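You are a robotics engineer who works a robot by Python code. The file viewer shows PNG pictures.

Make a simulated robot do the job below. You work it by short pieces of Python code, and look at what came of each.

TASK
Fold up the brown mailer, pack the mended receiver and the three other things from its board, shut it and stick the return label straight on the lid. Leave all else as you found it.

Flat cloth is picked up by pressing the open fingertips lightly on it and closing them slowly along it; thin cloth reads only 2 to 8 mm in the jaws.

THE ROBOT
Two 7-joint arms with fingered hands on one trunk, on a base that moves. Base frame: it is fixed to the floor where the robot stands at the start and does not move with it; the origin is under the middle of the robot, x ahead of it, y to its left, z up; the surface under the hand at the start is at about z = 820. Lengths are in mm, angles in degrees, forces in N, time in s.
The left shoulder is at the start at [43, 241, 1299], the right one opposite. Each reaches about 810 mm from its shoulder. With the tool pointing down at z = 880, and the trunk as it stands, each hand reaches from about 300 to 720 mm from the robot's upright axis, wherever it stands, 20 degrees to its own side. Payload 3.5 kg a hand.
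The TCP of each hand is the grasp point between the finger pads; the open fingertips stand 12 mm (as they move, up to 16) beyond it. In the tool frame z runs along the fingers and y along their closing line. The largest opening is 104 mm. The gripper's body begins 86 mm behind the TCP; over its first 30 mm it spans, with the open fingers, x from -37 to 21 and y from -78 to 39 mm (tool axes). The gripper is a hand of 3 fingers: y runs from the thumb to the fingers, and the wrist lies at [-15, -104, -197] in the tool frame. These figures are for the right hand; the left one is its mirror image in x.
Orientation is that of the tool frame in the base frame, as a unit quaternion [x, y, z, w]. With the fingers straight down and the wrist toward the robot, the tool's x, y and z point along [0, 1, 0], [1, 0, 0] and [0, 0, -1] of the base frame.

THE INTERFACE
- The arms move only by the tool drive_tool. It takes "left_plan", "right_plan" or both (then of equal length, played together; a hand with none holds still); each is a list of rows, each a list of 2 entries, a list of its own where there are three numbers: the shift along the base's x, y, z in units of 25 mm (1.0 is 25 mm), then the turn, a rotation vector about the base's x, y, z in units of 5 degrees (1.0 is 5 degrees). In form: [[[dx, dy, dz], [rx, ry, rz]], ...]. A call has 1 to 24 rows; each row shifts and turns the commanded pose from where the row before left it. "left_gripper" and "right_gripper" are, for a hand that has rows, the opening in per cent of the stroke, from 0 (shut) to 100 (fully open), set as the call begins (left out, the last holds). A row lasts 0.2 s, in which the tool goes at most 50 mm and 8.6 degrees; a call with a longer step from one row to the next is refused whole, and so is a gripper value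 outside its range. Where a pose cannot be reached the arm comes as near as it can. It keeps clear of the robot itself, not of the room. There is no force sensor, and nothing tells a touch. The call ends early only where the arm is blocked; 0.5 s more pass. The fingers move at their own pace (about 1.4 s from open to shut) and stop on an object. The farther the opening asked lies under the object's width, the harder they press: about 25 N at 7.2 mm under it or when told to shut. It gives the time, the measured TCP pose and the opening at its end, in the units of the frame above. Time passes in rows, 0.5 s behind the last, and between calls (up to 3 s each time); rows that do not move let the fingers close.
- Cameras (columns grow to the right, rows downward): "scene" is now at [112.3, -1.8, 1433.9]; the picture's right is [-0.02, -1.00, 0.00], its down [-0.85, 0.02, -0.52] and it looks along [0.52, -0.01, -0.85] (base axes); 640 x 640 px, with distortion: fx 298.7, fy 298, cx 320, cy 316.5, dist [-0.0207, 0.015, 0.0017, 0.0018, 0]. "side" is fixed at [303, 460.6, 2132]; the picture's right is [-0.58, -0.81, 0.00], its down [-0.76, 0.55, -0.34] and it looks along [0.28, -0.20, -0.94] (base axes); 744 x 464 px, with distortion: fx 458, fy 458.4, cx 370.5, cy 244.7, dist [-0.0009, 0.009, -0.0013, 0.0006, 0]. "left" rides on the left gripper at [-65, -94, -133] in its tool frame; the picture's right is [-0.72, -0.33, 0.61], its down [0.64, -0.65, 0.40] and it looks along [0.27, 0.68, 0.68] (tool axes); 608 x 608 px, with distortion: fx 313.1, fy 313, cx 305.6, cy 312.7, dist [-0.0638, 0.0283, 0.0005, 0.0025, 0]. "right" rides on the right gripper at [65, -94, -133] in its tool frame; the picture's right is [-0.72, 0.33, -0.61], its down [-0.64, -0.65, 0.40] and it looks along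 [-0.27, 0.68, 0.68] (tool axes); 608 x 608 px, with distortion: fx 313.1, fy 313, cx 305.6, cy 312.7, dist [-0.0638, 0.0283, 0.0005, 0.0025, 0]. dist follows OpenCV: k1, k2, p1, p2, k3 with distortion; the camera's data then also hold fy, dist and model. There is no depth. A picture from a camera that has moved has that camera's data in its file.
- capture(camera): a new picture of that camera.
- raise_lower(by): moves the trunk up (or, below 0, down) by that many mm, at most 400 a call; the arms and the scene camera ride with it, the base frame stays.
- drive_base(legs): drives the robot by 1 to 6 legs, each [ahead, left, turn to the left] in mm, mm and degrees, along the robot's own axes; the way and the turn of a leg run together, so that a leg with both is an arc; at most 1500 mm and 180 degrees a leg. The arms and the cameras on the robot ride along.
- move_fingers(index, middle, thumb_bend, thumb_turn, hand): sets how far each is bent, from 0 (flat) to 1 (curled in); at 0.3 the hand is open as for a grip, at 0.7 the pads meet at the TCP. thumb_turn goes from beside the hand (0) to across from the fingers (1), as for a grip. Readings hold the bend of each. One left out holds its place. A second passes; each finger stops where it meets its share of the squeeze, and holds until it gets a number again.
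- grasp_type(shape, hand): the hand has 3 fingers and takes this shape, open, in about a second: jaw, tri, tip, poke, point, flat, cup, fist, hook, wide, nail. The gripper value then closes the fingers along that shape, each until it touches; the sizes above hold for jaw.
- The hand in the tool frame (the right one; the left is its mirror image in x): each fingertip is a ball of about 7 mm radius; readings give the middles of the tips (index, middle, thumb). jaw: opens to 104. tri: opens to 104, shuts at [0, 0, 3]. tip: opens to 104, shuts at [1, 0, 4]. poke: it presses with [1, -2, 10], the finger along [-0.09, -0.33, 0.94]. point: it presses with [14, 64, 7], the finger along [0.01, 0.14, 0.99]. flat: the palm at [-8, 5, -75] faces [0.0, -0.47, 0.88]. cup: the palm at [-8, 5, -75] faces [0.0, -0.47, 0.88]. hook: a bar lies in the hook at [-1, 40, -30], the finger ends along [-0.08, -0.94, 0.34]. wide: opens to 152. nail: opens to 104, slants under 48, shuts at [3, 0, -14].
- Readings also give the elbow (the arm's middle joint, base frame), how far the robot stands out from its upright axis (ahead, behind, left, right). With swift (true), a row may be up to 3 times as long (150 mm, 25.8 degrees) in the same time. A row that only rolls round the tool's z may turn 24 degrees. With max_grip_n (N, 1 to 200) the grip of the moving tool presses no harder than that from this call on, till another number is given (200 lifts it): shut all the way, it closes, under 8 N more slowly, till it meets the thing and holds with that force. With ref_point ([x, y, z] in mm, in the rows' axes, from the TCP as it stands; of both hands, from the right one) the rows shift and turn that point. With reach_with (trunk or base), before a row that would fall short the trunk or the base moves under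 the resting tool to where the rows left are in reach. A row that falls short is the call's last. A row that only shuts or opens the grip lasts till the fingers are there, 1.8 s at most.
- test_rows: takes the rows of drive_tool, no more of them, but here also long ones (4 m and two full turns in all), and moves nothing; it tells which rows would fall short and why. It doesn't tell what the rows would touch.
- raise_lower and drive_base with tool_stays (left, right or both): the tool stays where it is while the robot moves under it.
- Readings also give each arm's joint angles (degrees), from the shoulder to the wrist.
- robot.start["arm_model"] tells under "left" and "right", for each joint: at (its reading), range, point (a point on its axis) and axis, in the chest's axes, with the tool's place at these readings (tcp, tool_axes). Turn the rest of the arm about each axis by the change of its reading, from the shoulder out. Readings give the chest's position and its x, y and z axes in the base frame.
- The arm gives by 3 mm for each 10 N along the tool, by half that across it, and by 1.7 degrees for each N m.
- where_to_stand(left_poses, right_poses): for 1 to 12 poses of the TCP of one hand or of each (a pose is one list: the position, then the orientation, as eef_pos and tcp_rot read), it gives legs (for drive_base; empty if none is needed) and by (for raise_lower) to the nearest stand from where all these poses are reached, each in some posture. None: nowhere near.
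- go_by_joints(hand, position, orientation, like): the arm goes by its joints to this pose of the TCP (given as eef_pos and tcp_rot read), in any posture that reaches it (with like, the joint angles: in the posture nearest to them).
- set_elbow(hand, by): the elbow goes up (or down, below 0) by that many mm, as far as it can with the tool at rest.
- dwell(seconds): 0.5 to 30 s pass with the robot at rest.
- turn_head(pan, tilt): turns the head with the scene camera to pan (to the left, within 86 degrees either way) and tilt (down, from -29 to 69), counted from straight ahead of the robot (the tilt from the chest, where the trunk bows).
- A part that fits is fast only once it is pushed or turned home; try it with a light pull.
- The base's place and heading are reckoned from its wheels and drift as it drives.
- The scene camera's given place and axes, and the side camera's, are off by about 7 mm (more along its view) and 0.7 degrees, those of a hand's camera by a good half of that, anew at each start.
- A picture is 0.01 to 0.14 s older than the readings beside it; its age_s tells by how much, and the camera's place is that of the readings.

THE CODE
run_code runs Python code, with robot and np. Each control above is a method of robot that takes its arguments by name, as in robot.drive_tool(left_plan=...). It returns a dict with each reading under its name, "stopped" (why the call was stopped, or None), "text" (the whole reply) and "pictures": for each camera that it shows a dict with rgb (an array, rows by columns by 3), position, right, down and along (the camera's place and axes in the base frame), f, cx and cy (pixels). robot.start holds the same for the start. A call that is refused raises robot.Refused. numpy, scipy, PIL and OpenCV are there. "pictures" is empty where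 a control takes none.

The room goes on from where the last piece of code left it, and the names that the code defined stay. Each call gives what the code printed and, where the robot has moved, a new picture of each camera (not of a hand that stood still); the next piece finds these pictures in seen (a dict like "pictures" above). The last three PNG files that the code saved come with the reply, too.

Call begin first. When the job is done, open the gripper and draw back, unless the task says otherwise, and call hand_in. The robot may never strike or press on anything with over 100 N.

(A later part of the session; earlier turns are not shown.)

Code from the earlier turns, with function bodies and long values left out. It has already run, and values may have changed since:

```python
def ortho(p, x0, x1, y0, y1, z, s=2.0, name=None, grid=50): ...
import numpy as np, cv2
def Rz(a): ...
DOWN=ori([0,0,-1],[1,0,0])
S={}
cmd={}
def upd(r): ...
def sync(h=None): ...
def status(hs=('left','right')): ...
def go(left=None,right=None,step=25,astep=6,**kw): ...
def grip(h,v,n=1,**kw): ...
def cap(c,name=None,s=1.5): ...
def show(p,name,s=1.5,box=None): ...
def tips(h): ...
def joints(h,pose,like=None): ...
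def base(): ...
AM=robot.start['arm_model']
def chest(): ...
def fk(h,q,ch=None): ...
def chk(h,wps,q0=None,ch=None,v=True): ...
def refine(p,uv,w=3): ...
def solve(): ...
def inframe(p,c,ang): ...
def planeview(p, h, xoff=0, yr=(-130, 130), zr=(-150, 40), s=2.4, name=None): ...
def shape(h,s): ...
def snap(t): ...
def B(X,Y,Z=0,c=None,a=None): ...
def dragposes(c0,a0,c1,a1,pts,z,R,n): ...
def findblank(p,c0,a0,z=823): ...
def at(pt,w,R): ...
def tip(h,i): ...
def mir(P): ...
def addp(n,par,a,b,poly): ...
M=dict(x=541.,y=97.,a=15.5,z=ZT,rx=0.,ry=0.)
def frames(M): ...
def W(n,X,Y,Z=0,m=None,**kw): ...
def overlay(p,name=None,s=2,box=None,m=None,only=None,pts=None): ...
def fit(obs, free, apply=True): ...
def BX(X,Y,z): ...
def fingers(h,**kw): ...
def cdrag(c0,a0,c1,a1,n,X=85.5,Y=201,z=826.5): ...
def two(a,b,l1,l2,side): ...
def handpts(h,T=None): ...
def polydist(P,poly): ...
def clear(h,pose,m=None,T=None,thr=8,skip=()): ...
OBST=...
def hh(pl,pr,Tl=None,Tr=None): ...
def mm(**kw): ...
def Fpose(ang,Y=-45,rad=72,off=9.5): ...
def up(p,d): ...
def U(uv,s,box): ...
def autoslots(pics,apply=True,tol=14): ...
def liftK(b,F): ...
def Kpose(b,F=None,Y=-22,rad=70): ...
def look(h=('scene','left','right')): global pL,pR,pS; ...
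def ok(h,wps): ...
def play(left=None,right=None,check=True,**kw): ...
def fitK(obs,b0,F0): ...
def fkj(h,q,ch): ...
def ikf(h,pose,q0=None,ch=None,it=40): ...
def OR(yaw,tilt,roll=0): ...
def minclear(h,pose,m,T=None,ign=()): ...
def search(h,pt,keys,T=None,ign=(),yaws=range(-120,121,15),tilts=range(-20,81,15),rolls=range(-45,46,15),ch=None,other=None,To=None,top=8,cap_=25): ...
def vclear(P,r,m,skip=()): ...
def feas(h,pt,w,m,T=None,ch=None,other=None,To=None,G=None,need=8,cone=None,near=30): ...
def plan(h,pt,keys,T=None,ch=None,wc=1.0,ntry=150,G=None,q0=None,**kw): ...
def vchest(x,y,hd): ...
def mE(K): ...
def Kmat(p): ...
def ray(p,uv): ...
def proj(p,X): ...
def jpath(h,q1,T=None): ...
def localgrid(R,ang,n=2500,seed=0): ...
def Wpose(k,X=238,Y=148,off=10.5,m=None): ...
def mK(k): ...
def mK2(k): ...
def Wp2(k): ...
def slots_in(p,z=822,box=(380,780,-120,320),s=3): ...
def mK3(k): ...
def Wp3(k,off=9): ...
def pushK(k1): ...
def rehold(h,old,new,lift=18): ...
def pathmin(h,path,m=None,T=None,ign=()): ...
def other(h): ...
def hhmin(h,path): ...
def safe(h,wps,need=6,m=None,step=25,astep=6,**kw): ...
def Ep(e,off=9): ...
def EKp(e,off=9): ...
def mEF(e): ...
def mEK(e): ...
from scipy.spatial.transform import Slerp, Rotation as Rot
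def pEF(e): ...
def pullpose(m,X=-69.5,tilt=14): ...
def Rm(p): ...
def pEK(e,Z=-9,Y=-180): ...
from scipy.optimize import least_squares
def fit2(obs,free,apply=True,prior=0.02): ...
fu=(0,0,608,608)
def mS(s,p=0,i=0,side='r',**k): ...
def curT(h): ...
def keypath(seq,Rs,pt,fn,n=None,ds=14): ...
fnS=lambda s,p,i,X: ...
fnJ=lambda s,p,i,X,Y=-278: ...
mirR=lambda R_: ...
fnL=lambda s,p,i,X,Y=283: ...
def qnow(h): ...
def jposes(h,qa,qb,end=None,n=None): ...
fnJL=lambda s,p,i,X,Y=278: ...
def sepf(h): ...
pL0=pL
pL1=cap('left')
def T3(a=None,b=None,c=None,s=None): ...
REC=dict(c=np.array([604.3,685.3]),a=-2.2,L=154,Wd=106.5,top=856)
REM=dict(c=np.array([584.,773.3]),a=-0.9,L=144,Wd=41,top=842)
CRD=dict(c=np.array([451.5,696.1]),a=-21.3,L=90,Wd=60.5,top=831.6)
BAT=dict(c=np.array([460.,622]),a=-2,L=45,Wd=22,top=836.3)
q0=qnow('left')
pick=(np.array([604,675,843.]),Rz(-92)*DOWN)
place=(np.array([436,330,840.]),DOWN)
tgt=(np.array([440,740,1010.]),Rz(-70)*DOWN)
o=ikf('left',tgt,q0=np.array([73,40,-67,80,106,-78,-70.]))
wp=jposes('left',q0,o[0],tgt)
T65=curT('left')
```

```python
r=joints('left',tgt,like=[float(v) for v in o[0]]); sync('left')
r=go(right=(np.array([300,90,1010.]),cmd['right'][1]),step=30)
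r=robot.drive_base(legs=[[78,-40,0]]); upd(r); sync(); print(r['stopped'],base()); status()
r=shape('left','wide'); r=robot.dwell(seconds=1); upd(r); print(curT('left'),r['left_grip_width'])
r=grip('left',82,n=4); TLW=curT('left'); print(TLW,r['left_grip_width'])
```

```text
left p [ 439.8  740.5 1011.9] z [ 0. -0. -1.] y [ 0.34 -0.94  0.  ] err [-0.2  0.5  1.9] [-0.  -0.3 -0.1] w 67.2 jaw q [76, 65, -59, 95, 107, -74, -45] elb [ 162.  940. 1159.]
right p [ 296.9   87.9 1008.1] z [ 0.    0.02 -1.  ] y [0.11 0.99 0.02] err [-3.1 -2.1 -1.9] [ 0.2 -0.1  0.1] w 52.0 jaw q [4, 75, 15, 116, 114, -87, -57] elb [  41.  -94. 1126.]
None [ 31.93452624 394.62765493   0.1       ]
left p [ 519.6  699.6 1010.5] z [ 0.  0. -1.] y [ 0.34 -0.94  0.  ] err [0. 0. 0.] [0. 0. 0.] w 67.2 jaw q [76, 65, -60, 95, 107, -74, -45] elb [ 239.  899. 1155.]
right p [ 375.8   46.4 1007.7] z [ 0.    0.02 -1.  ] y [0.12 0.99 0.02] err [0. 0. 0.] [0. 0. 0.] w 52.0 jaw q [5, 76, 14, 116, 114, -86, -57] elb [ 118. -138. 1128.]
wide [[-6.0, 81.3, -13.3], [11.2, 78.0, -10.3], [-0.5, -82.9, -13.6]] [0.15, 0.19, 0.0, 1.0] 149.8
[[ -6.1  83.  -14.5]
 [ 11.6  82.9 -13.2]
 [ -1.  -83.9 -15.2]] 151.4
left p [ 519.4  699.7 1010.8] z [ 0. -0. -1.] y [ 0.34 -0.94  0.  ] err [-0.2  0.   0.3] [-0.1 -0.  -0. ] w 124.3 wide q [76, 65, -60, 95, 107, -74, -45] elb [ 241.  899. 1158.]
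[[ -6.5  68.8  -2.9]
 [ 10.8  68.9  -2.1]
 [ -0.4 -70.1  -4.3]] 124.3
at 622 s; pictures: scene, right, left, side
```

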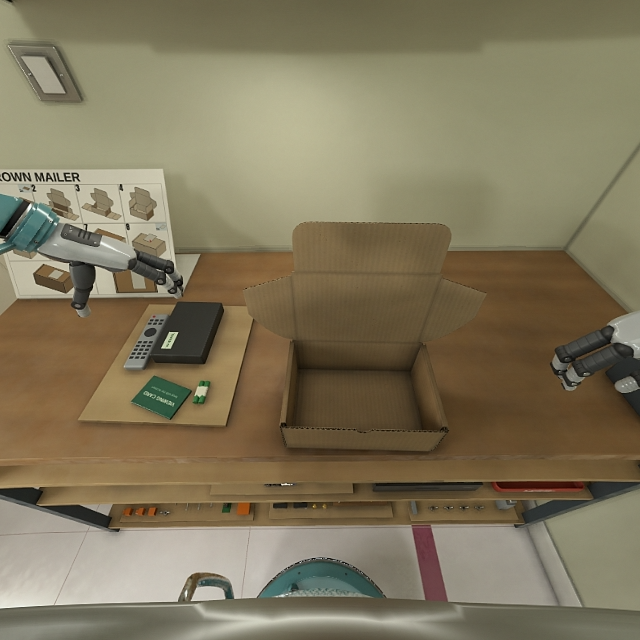

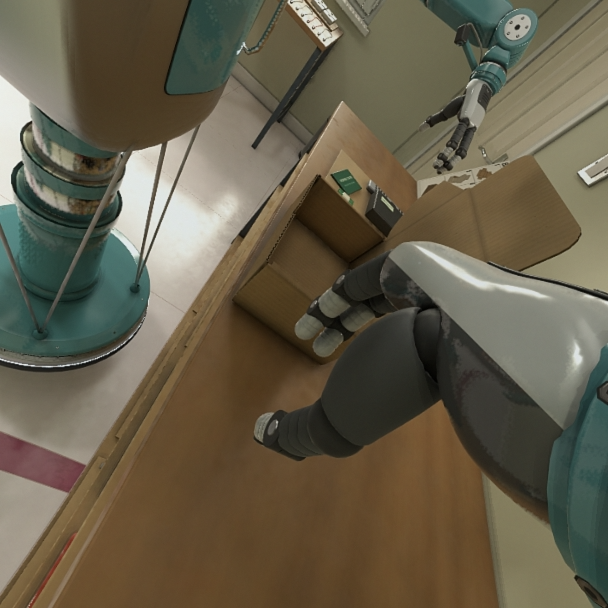

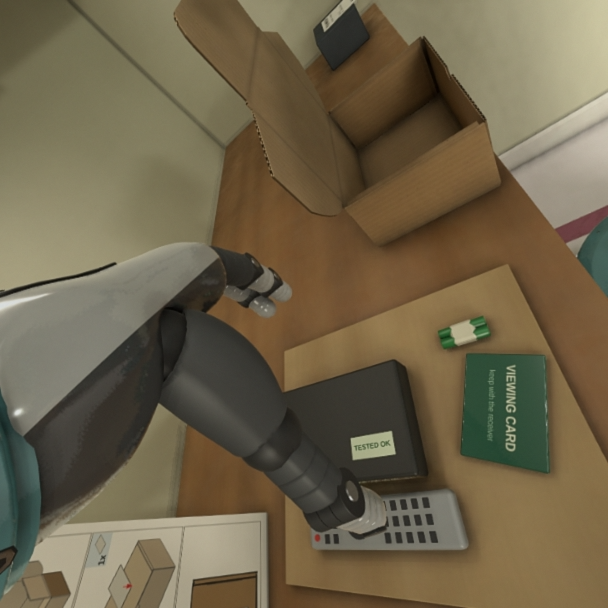

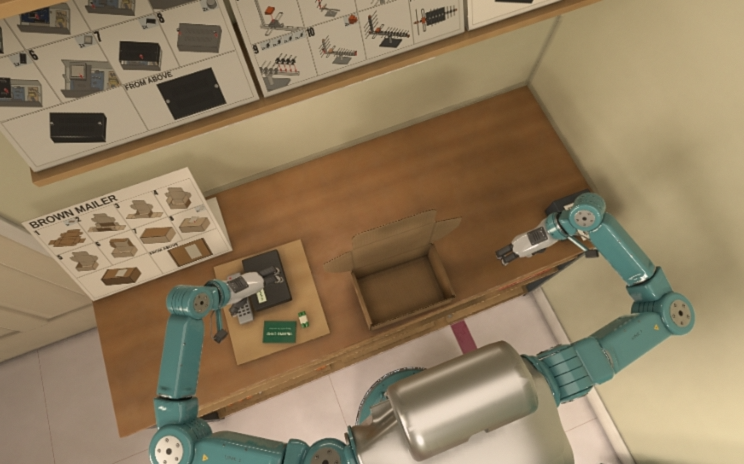

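```python
pS,pL,pR=look()
ortho(pL,390,700,590,820,856,3.5,'o1.png',10)
ortho(pL,390,520,590,770,832,5,'o3.png',10)
overlay(pS,'s.png',4,(230,210,500,460))
```

```text
at 622 s; pictures: o1.png, o3.png, s.png
```

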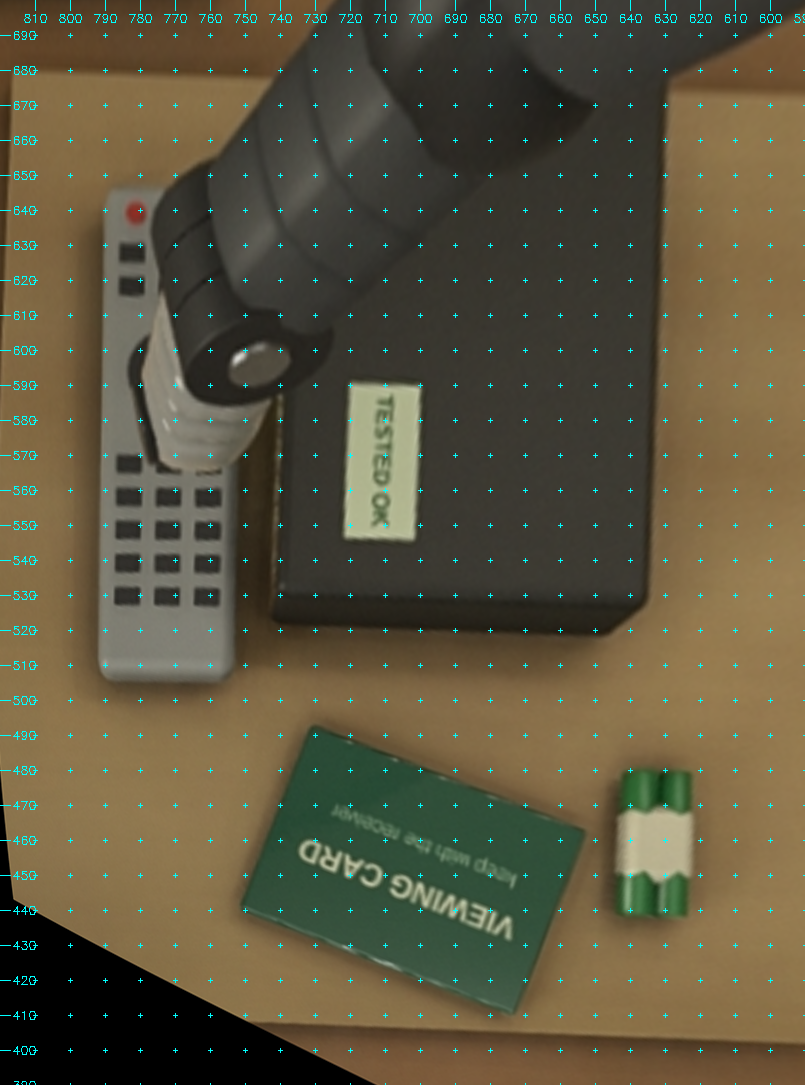

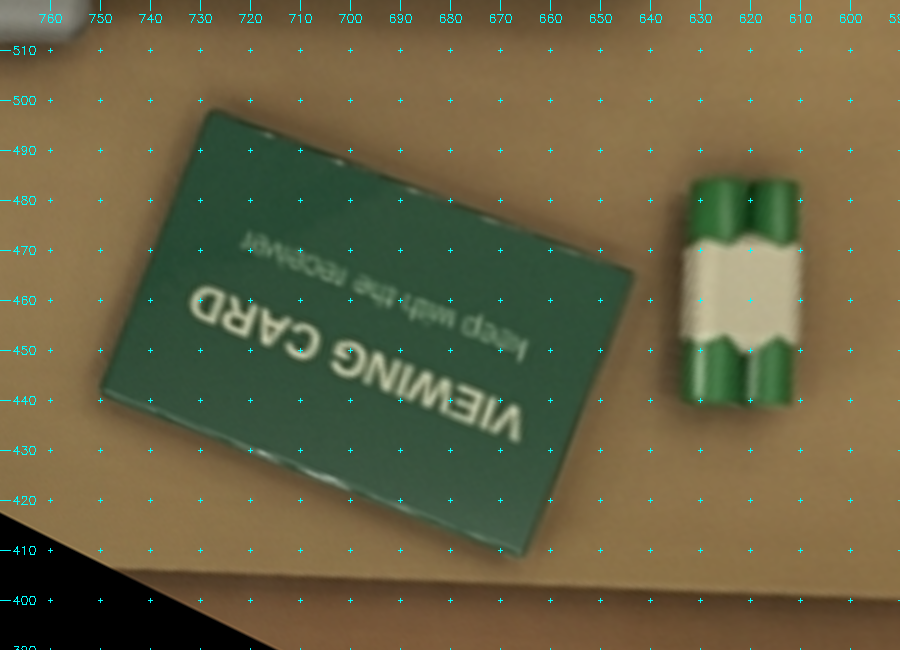

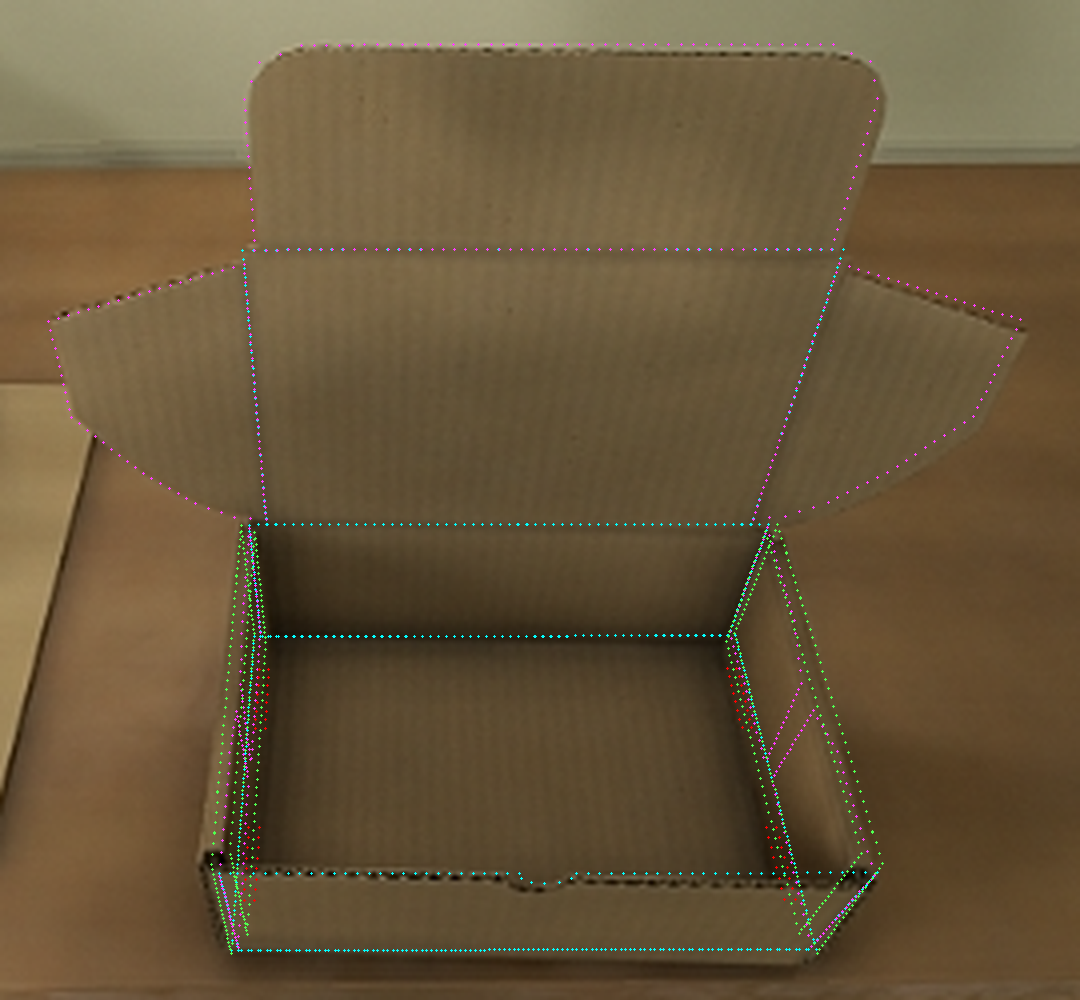

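```python
for o_ in (REC,REM,CRD,BAT): o_['c']=o_['c']+np.array([2,0])
b=(230,210,500,460)
obs=[(pS,'F',-165,121,U((207,867),4,b)),(pS,'F',-165,-121,U((875,884),4,b)),(pS,'base',-79.5,123,U((228,953),4,b)),(pS,'base',-79.5,-123,U((808,962),4,b)),
(pS,'Wl',286,190,U((50,316),4,b)),(pS,'Wr',286,-190,U((1027,331),4,b)),(pL,'F',-165,120,(485,120)),(pL,'F',-165,-120,(423,38)),(pL,'Sl',-80,123,(500,185)),(pL,'Sl',80,123,(381,244)),(pL,'Sl',80,211,(343,208)),(pS,'T',399,0,U((570,52),4,b))]
fit2(obs,['x','y','a','F','K','L','T'])
overlay(pL,'l.png',3,(160,0,520,260))
RP=Rz(REC['a']-90)*DOWN
uY=Rz(REC['a']).apply([0,1,0]); cR=np.r_[REC['c'],0]
# thumb tip 3 mm off the receiver's left side, its centre at z=851.5
thumb=cR+uY*(REC['Wd']/2+7+4); thumb[2]=851.5
g0=at(TLW[2],thumb,RP); g1=up(g0,-uY*28)
print(np.round(g0[0],1),[np.round(g0[0]+RP.apply(t)) for t in TLW])
T107=np.array([[-6,60,2.5],[11,60,3.5],[0,-61,1.5]])
for X in (-6,-3,0):
    print(X,clear('left',(BX(X,0,823+16),Rz(M['a'])*DOWN),M,T107,thr=12))
pl=(BX(-3,0,839),Rz(M['a'])*DOWN)
via=[up(g0,40),g0,g1,up(g1,-8),up(g1,100),(np.array([440,560,950.]),Rz(-45)*DOWN),(BX(-15,40,950),pl[1]),up(pl,110),pl]
print(ok('left',via)); _=chk('left',via)
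```

```text
{'x': np.float64(439.7), 'y': np.float64(331.4), 'a': np.float64(-1.5), 'F': np.float64(87.4), 'K': np.float64(93.7), 'L': np.float64(-9.7), 'T': np.float64(4.6)} res [ 0.3 -0.5 -1.  -0.7 -1.  -2.   0.6 -0.4  0.8 -0.   0.3  0.1  0.6 -0.1  0.3 -0.   1.1 -1.5 -2.6  2.4  2.  -1.4  0.4 -0.1]
[606.5 679.4 847.2] [array([597., 611., 850.]), array([615., 610., 849.]), array([609., 750., 852.])]
-6 {'base:index': 7, 'base:middle': 6, 'base:thumb': 8, 'F:thumb': 4, 'K:middleP': 12, 'K:middle': 12, 'table:index': 10, 'table:middle': 8, 'table:thumb': 10}
-3 {'base:index': 7, 'base:middle': 6, 'base:thumb': 8, 'F:thumb': 7, 'K:middleP': 9, 'K:middle': 9, 'table:index': 10, 'table:middle': 8, 'table:thumb': 10}
0 {'base:index': 7, 'base:middle': 6, 'base:thumb': 8, 'F:thumb': 10, 'K:index': 9, 'K:middleP': 6, 'K:middle': 6, 'table:index': 10, 'table:middle': 8, 'table:thumb': 10}
True
left [606. 679. 887.] ep 0 er 0 [76, 34, -64, 43, 105, -85, -90] elb [ 347.  784. 1114.] wr [ 626.  783. 1085.]
left [606. 679. 847.] ep 0 er 0 [74, 30, -65, 35, 105, -83, -96] elb [ 352.  766. 1100.] wr [ 626.  783. 1044.]
left [605. 651. 847.] ep 0 er 0 [73, 30, -65, 41, 105, -80, -90] elb [ 350.  767. 1095.] wr [ 625.  755. 1044.]
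left [605. 651. 839.] ep 0 er 0 [73, 29, -65, 39, 105, -80, -92] elb [ 350.  763. 1092.] wr [ 625.  755. 1036.]
left [605. 651. 947.] ep 0 er 0 [81, 36, -64, 53, 106, -87, -79] elb [ 347.  794. 1134.] wr [ 625.  755. 1145.]
left [440. 560. 950.] ep 0 er 0 [48, 54, -44, 133, 60, -74, 18] elb [ 235.  871. 1064.] wr [ 377.  644. 1147.]
left [426. 372. 950.] ep 0 er 0 [71, 8, -79, 120, 31, -113, 90] elb [ 369.  654. 1070.] wr [ 322.  390. 1147.]
left [437. 331. 949.] ep 0 er 0 [73, 1, -80, 111, 30, -111, 89] elb [ 371.  617. 1075.] wr [ 333.  349. 1146.]
left [437. 331. 839.] ep 0 er 0 [64, 4, -91, 103, 20, -97, 93] elb [ 348.  629. 1031.] wr [ 333.  349. 1036.]
at 622 s; pictures: scene, side, l.png
```

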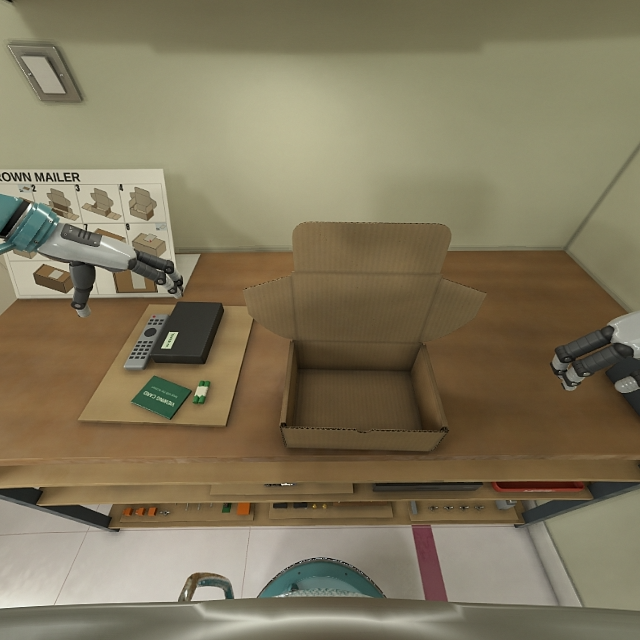

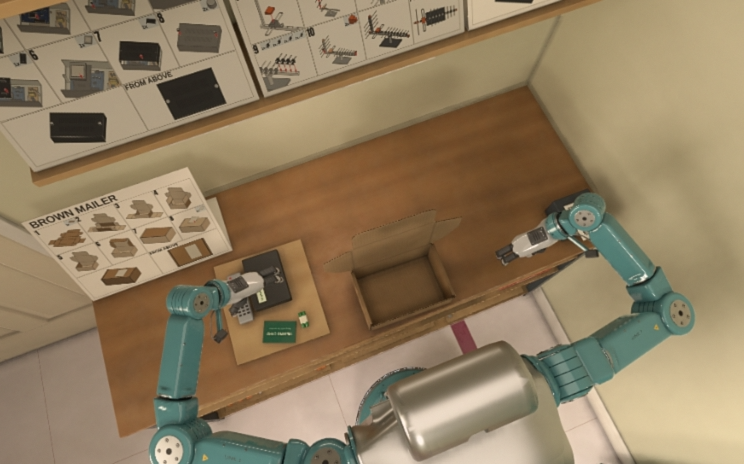

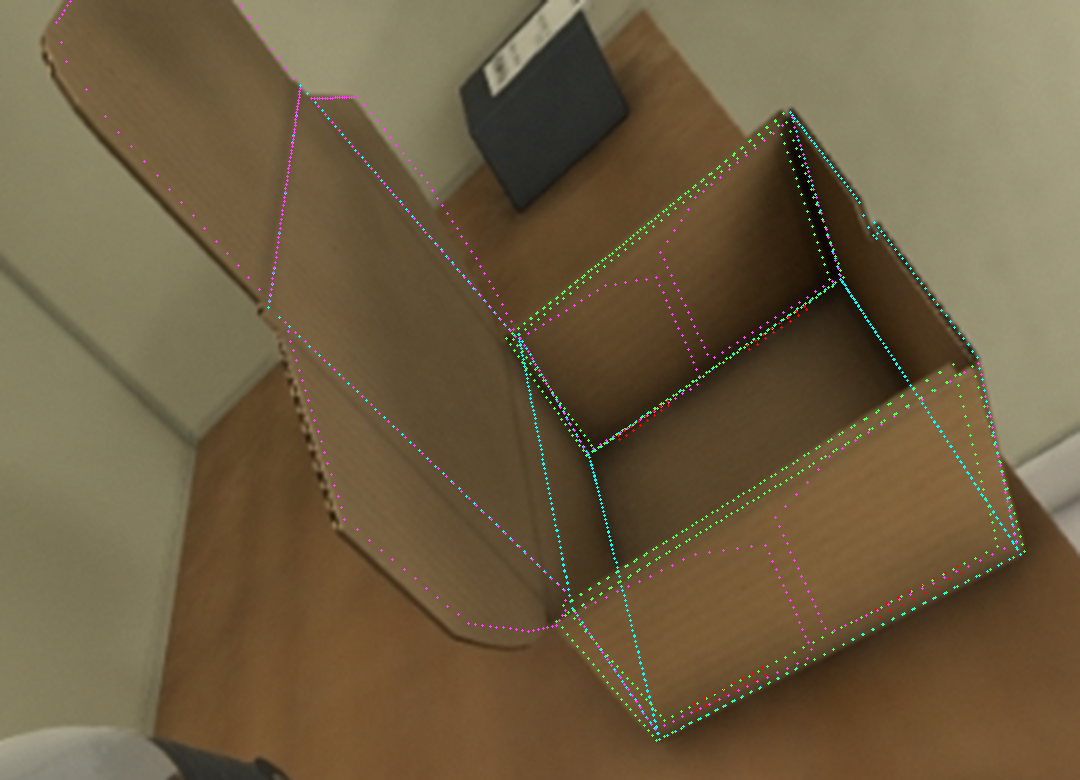

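```python
M.update(K=88.5,L=0,T=-2)
r=go(left=[up(g0,90),up(g0,25)],step=25)
pL=cap('left'); ortho(pL,490,700,610,820,856,4,'o1.png',10); print(tips('left'))
r=go(left=g0,step=6); print(tips('left'))
r=go(left=g1,step=5)
pS,pL,pR=look(); ortho(pL,490,700,590,800,856,4,'o2.png',10); show(pS,'s.png',6,(90,270,270,420)); print(tips('left'))
```

```text
left p [606.1 679.6 872. ] z [-0.  0. -1.] y [-0.04 -1.   -0.  ] err [-0.4  0.2 -0.2] [0.1 0.  0.1] w 124.6 wide q [74, 32, -62, 40, 103, -84, -91] elb [ 344.  778. 1105.]
[[597.09151518 611.07707681 874.76549946]
 [614.37626305 610.34944217 873.96049076]
 [608.24036445 749.66020211 876.43898093]]
left p [605.8 680.7 846.8] z [-0.  0. -1.] y [-0.04 -1.   -0.  ] err [-0.7  1.2 -0.4] [0.2 0.  0.1] w 124.6 wide q [73, 30, -62, 35, 102, -83, -95] elb [ 350.  766. 1097.]
[[596.82781993 612.13949557 849.43098812]
 [614.11240152 611.41346784 848.62097396]
 [608.51668385 751.80049271 851.28202496]]
left p [604.6 653.4 845.9] z [ 0.  0. -1.] y [-0.04 -1.   -0.  ] err [-0.8  1.9 -1.3] [ 0.2 -0.1  0.1] w 125.3 wide q [73, 30, -65, 41, 104, -80, -90] elb [ 350.  769. 1096.]
[[595.64179979 584.85646539 848.49896781]
 [612.92795629 584.13053175 847.72320112]
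 [607.16872691 722.92006589 850.79508818]]
at 627 s; pictures: scene, left, side, o1.png, o2.png, s.png
```

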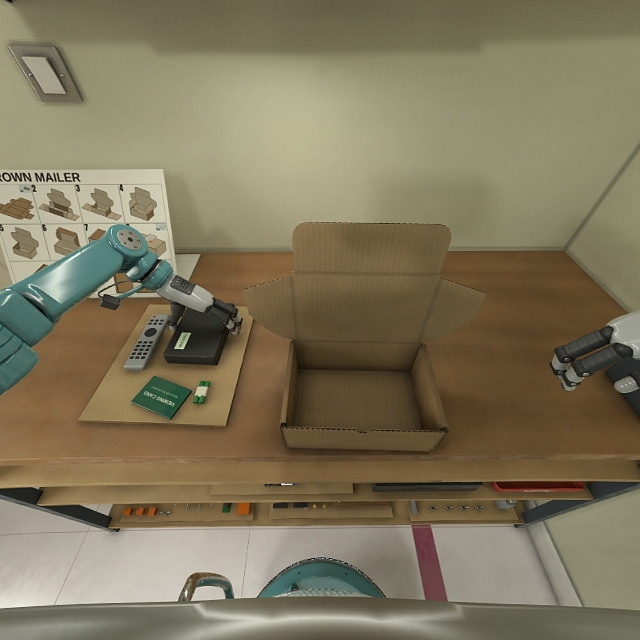

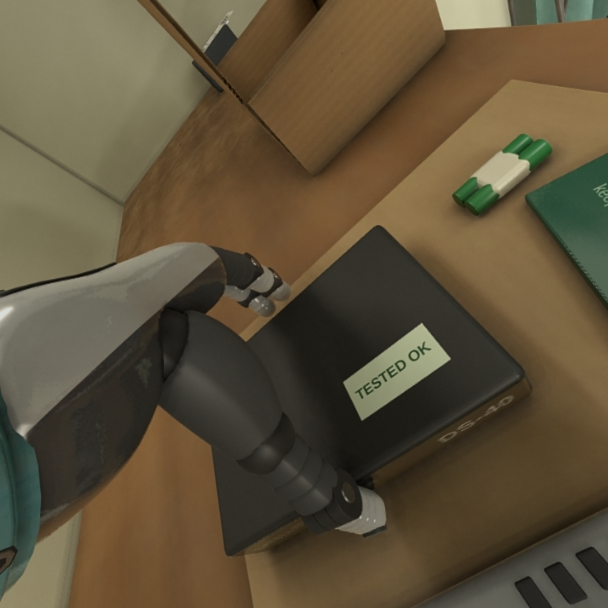

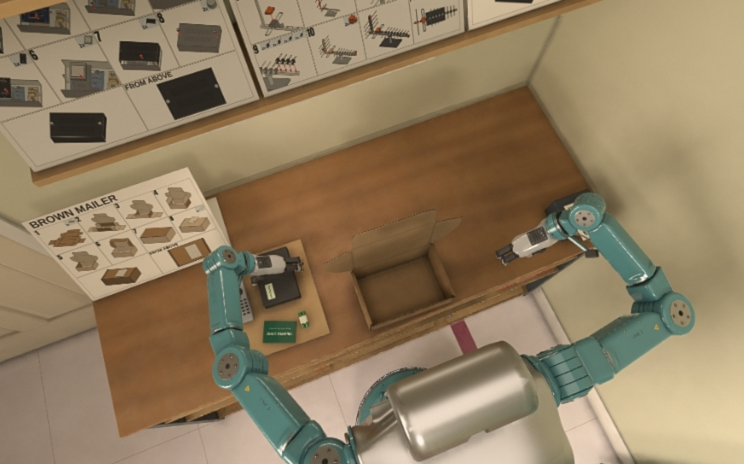

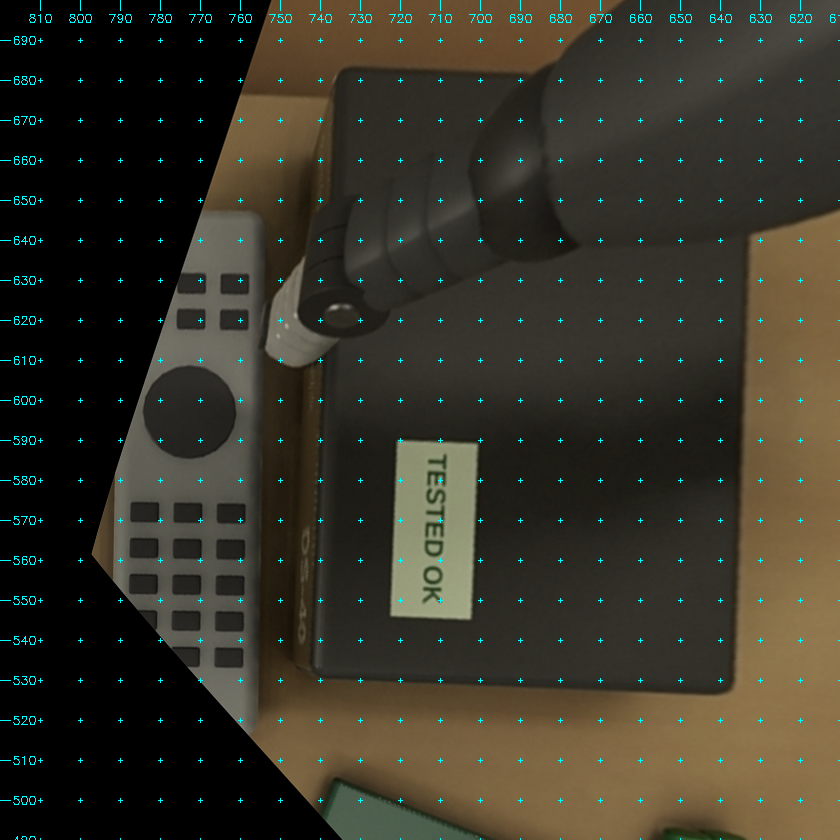

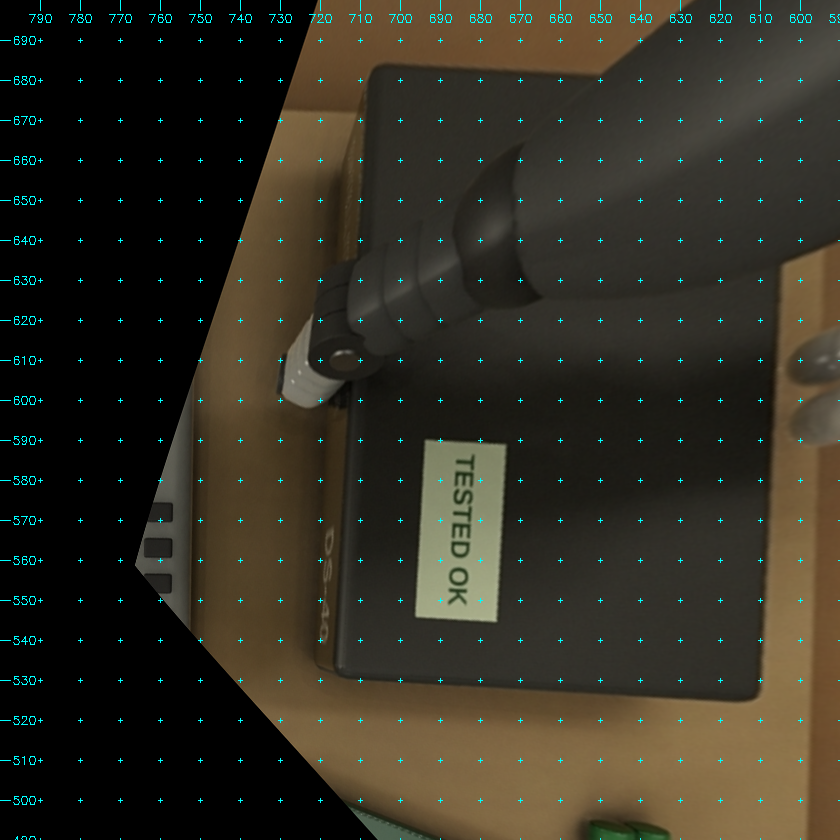

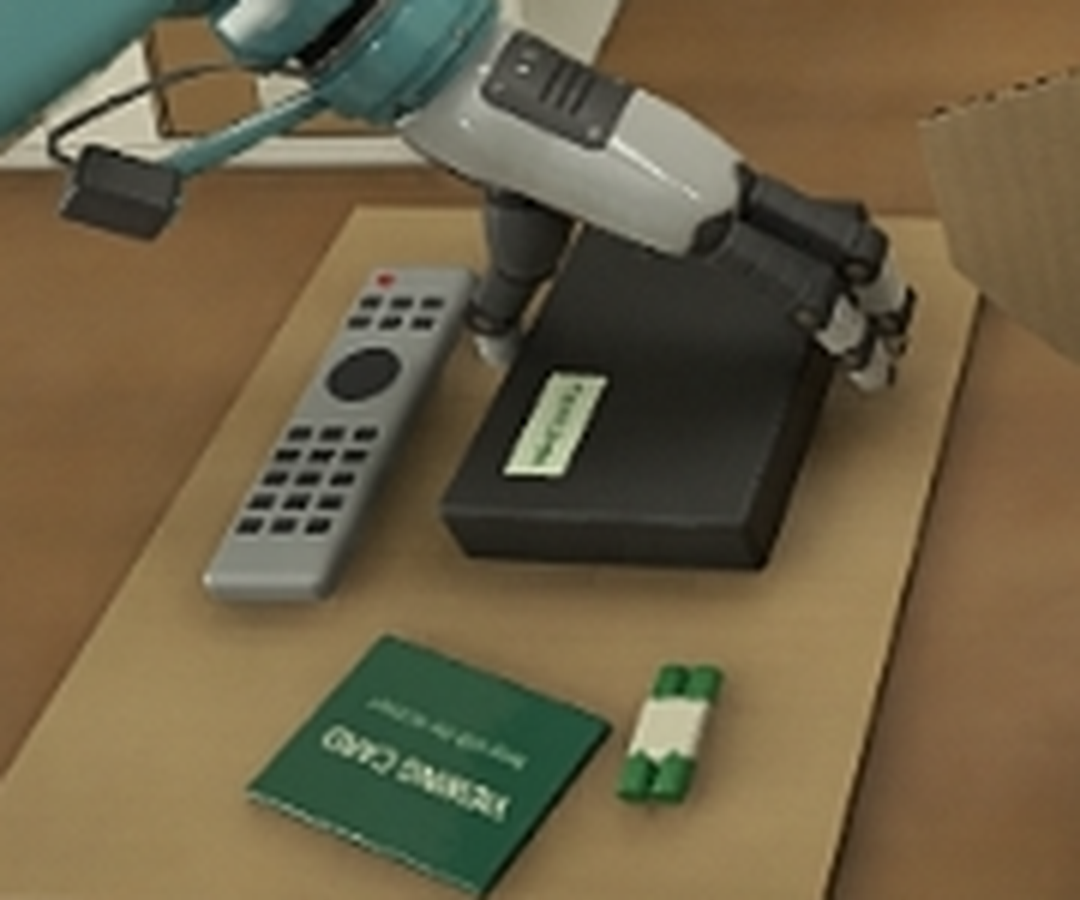

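```python
REC.update(c=np.array([604.5,659.]),a=-3.2)
RP=Rz(REC['a']-90)*DOWN
g=(np.array([604.5,658.5,843.]),RP)
r=go(left=[up(g,4),g],step=4)
r=grip('left',55,n=7,max_grip_n=30); r=robot.dwell(seconds=1); upd(r); print(curT('left'),r['left_grip_width'],sepf('left'))
r=go(left=up(g,25),step=6)
pS,pL,pR=look(); show(pS,'s.png',6,(90,270,270,420)); show(pL,'l.png',1.5); print(curT('left'))
```

```text
left p [605.5 659.6 842.5] z [-0.  0. -1.] y [-0.05 -1.   -0.  ] err [ 1.   1.1 -0.5] [0.1 0.1 0.1] w 125.2 wide q [73, 29, -65, 38, 104, -81, -93] elb [ 350.  764. 1095.]
left p [603.  659.1 844.8] z [ 0. -0. -1.] y [-0.05 -1.    0.  ] err [-1.5  0.6  1.8] [0.  0.  0.1] w 105.2 wide q [73, 30, -65, 38, 104, -81, -93] elb [ 349.  762. 1096.]
[[ -6.4  64.5   1. ]
 [ 10.9  56.8   4. ]
 [  0.5 -65.   -0.3]] 104.3 125.7
left p [605.2 657.9 867.6] z [-0.  0. -1.] y [-0.05 -1.   -0.  ] err [ 0.7 -0.6 -0.4] [0.2 0.  0.2] w 104.3 wide q [74, 32, -64, 43, 104, -82, -89] elb [ 346.  773. 1104.]
[[ -6.1  63.5   0.9]
 [ 11.   55.5   3.5]
 [  1.3 -64.7  -0.9]]
at 633 s; pictures: scene, left, side, s.png, l.png
```

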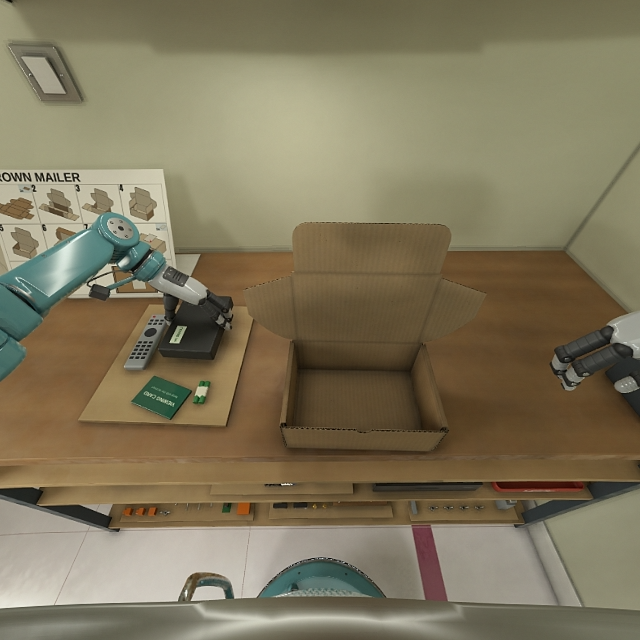

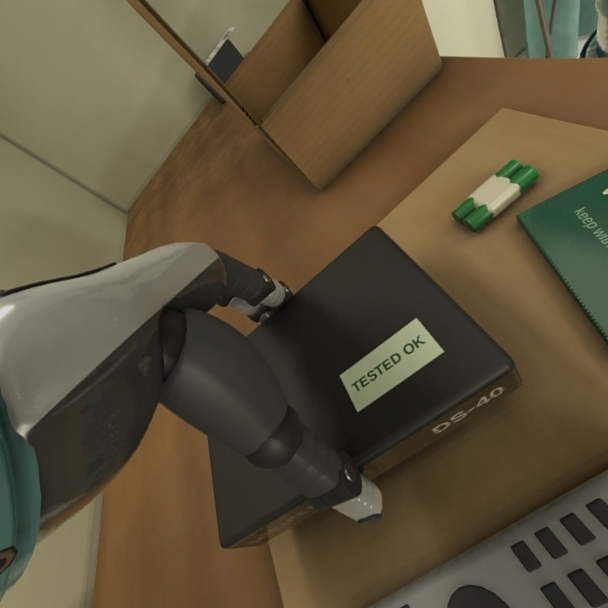

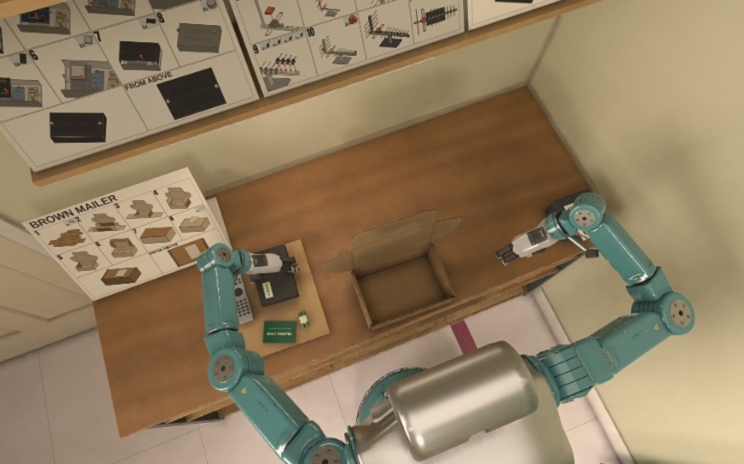

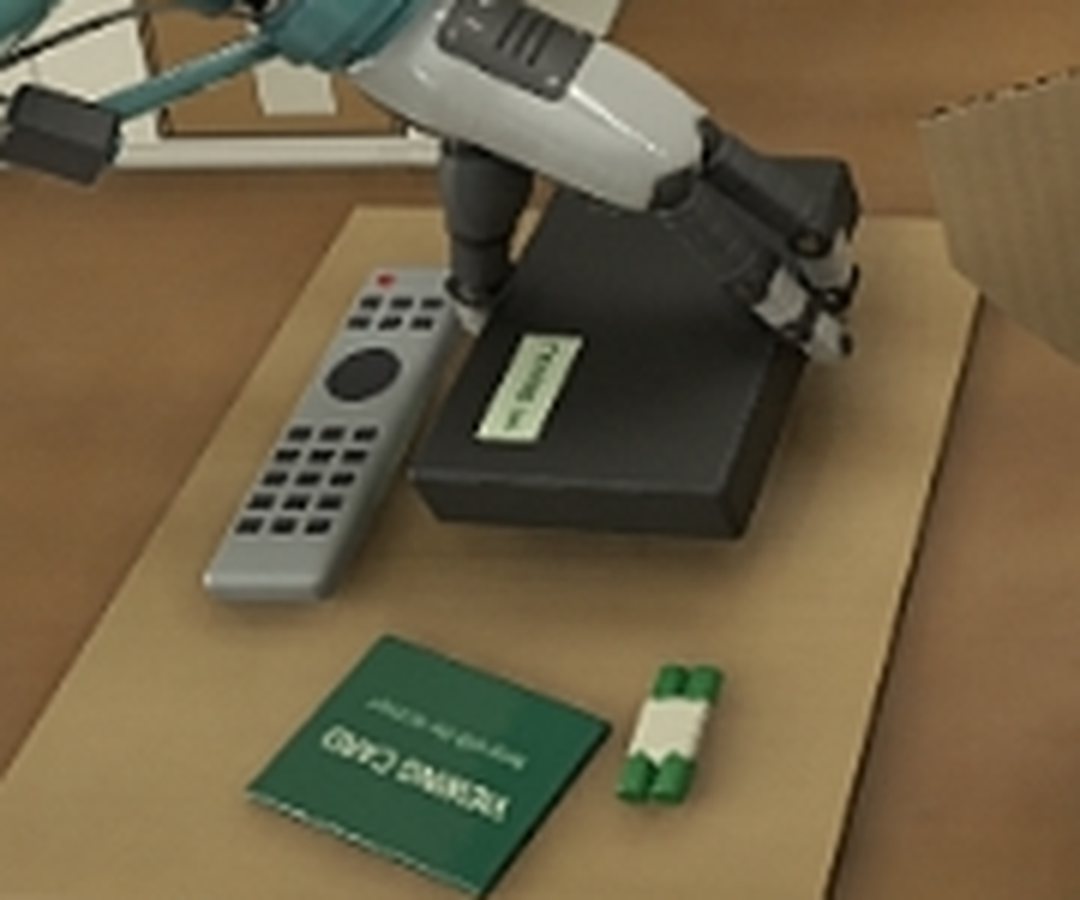

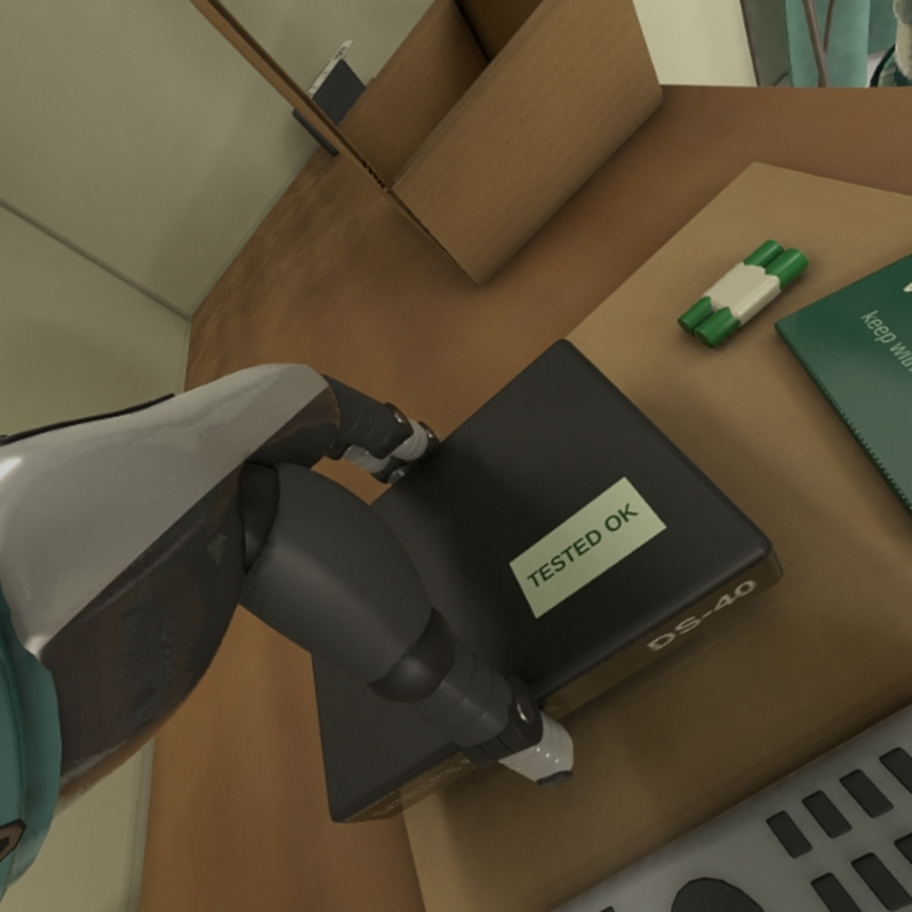

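```python
def fitbox(obs,L_,W_,x0):
    def res(x):
        R_=Rot.from_rotvec(x[3:]); return np.concatenate([np.array(proj(p,x[:3]+R_.apply([sx*L_/2,sy*W_/2,dz]))).ravel()[:2]-np.array(uv) for p,(sx,sy,dz),uv in obs])
    s=least_squares(res,x0); print('top centre',np.round(s.x[:3],1),'rot',np.round(np.degrees(s.x[3:]),1),'res',np.round(s.fun,1)); return s.x
bs=(90,270,270,420)
obs=[(pL,(-1,-1,0),U((565,338),1.5,fu)),(pL,(-1,1,0),U((772,545),1.5,fu)),(pL,(1,1,0),U((333,823),1.5,fu)),(pS,(-1,1,0),U((411,470),6,bs)),(pS,(-1,-1,0),U((725,494),6,bs)),(pS,(1,-1,0),U((845,160),6,bs))]
x=fitbox(obs,152,104.5,np.array([604,658,880,0,0,0.]))
Hrec=(S['left'][1].inv().apply(x[:3]-S['left'][0]), S['left'][1].inv()*Rot.from_rotvec(x[3:])); print(Hrec[0])
im0=pL['rgb'].astype(int)
r=robot.dwell(seconds=2); upd(r); pL=cap('left'); show(pL,'l.png',1.5); print(curT('left'),r['left_bend'])
```

```text
top centre [604.1 661.5 875.4] rot [ 0.4 -2.4 -3.5] res [-0.9  0.9  0.3 -0.2 -0.1 -0.8 -0.9  0.7 -1.3 -0.5 -1.   0.2]
[-1.28413764 -3.47997923 -7.76525928]
[[ -5.5  58.6   2.5]
 [ 11.4  59.1   4.5]
 [ -0.  -59.7   0.6]] [0.29, 0.3, 0.35, 0.97]
at 635 s; pictures: scene, left, side, l.png
```

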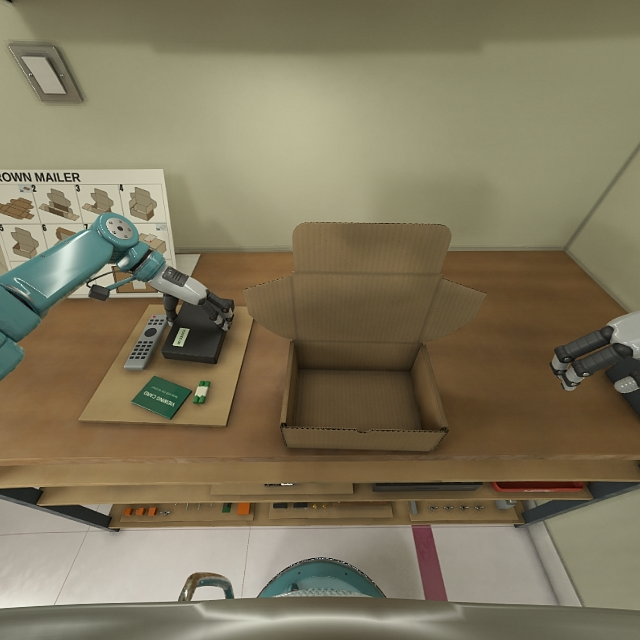

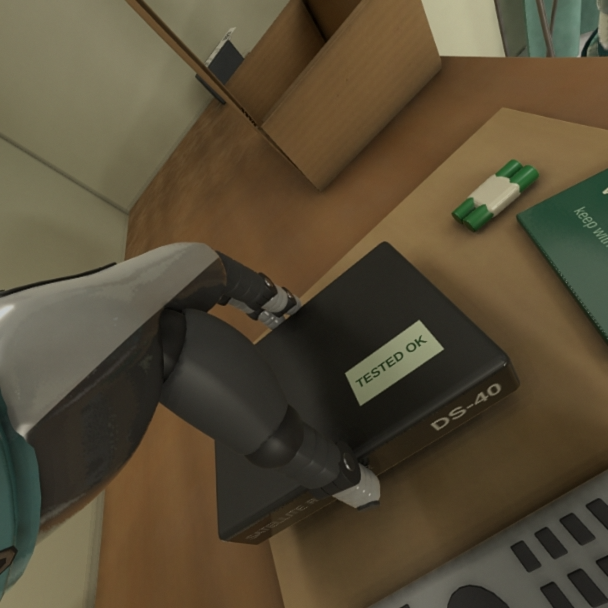

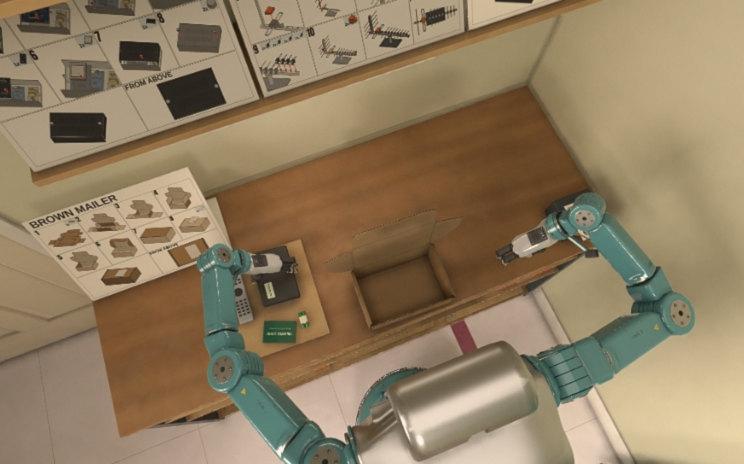

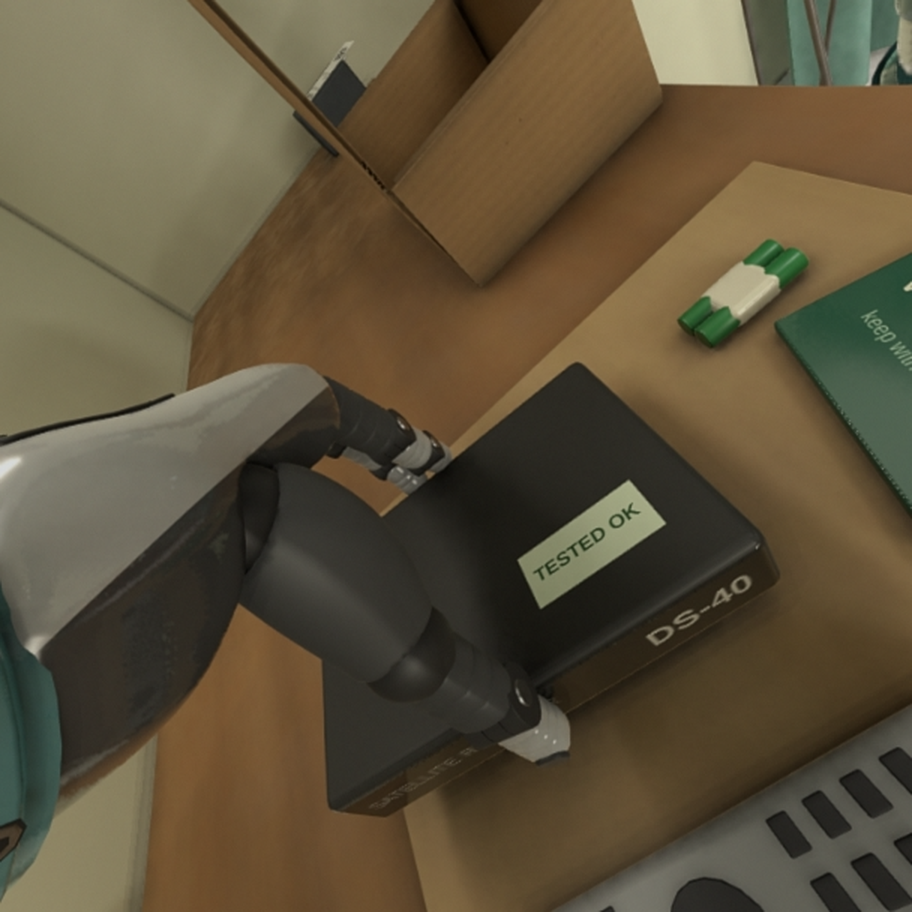

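```python
pS=cap('scene'); show(pS,'s0.png',8,(130,280,260,380))
obs=[(pL,(-1,-1,0),U((578,361),1.5,fu)),(pL,(-1,1,0),U((762,537),1.5,fu)),(pL,(1,1,0),U((329,806),1.5,fu)),(pL,(-1,1,-29),U((779,579),1.5,fu)),(pL,(1,1,-29),U((388,816),1.5,fu))]
x=fitbox(obs,152,104.5,np.array([604,658,870,0,0,0.])); print(tips('left'))
r=go(left=up(g,7),step=4)
r=grip('left',82,n=5)
r=go(left=up(g,10),step=4)
pS,pL,pR=look(); ortho(pL,490,700,590,800,856,4,'o2.png',10); show(pS,'s.png',8,(130,280,260,380))
```

```text
top centre [605.2 655.  868.3] rot [ 6.8 -5.7 -2.9] res [-1.2  0.6  0.5 -1.  -0.6  0.3  0.3  1.3  0.7 -1.1]
[[596.60581083 599.77675691 865.20166492]
 [613.4702788  598.42881757 863.29567971]
 [608.06187205 717.6426175  867.47049008]]
left p [603.8 657.8 858.1] z [ 0.01 -0.02 -1.  ] y [-0.05 -1.    0.02] err [-0.7 -0.7  8.1] [-1.3 -0.5  0.2] w 97.4 wide q [73, 31, -63, 41, 105, -82, -92] elb [ 349.  771. 1099.]
left p [603.8 658.3 849.3] z [ 0.01  0.   -1.  ] y [-0.05 -1.   -0.  ] err [-0.7 -0.2 -0.7] [ 0.1 -0.3  0.2] w 124.6 wide q [73, 30, -64, 41, 104, -81, -92] elb [ 348.  771. 1098.]
left p [603.6 659.6 851.7] z [ 0.01  0.   -1.  ] y [-0.05 -1.   -0.  ] err [-0.9  1.1 -1.3] [ 0.1 -0.3  0.2] w 124.6 wide q [73, 31, -64, 41, 104, -81, -91] elb [ 347.  772. 1095.]
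at 638 s; pictures: scene, left, side, s0.png, o2.png, s.png
```

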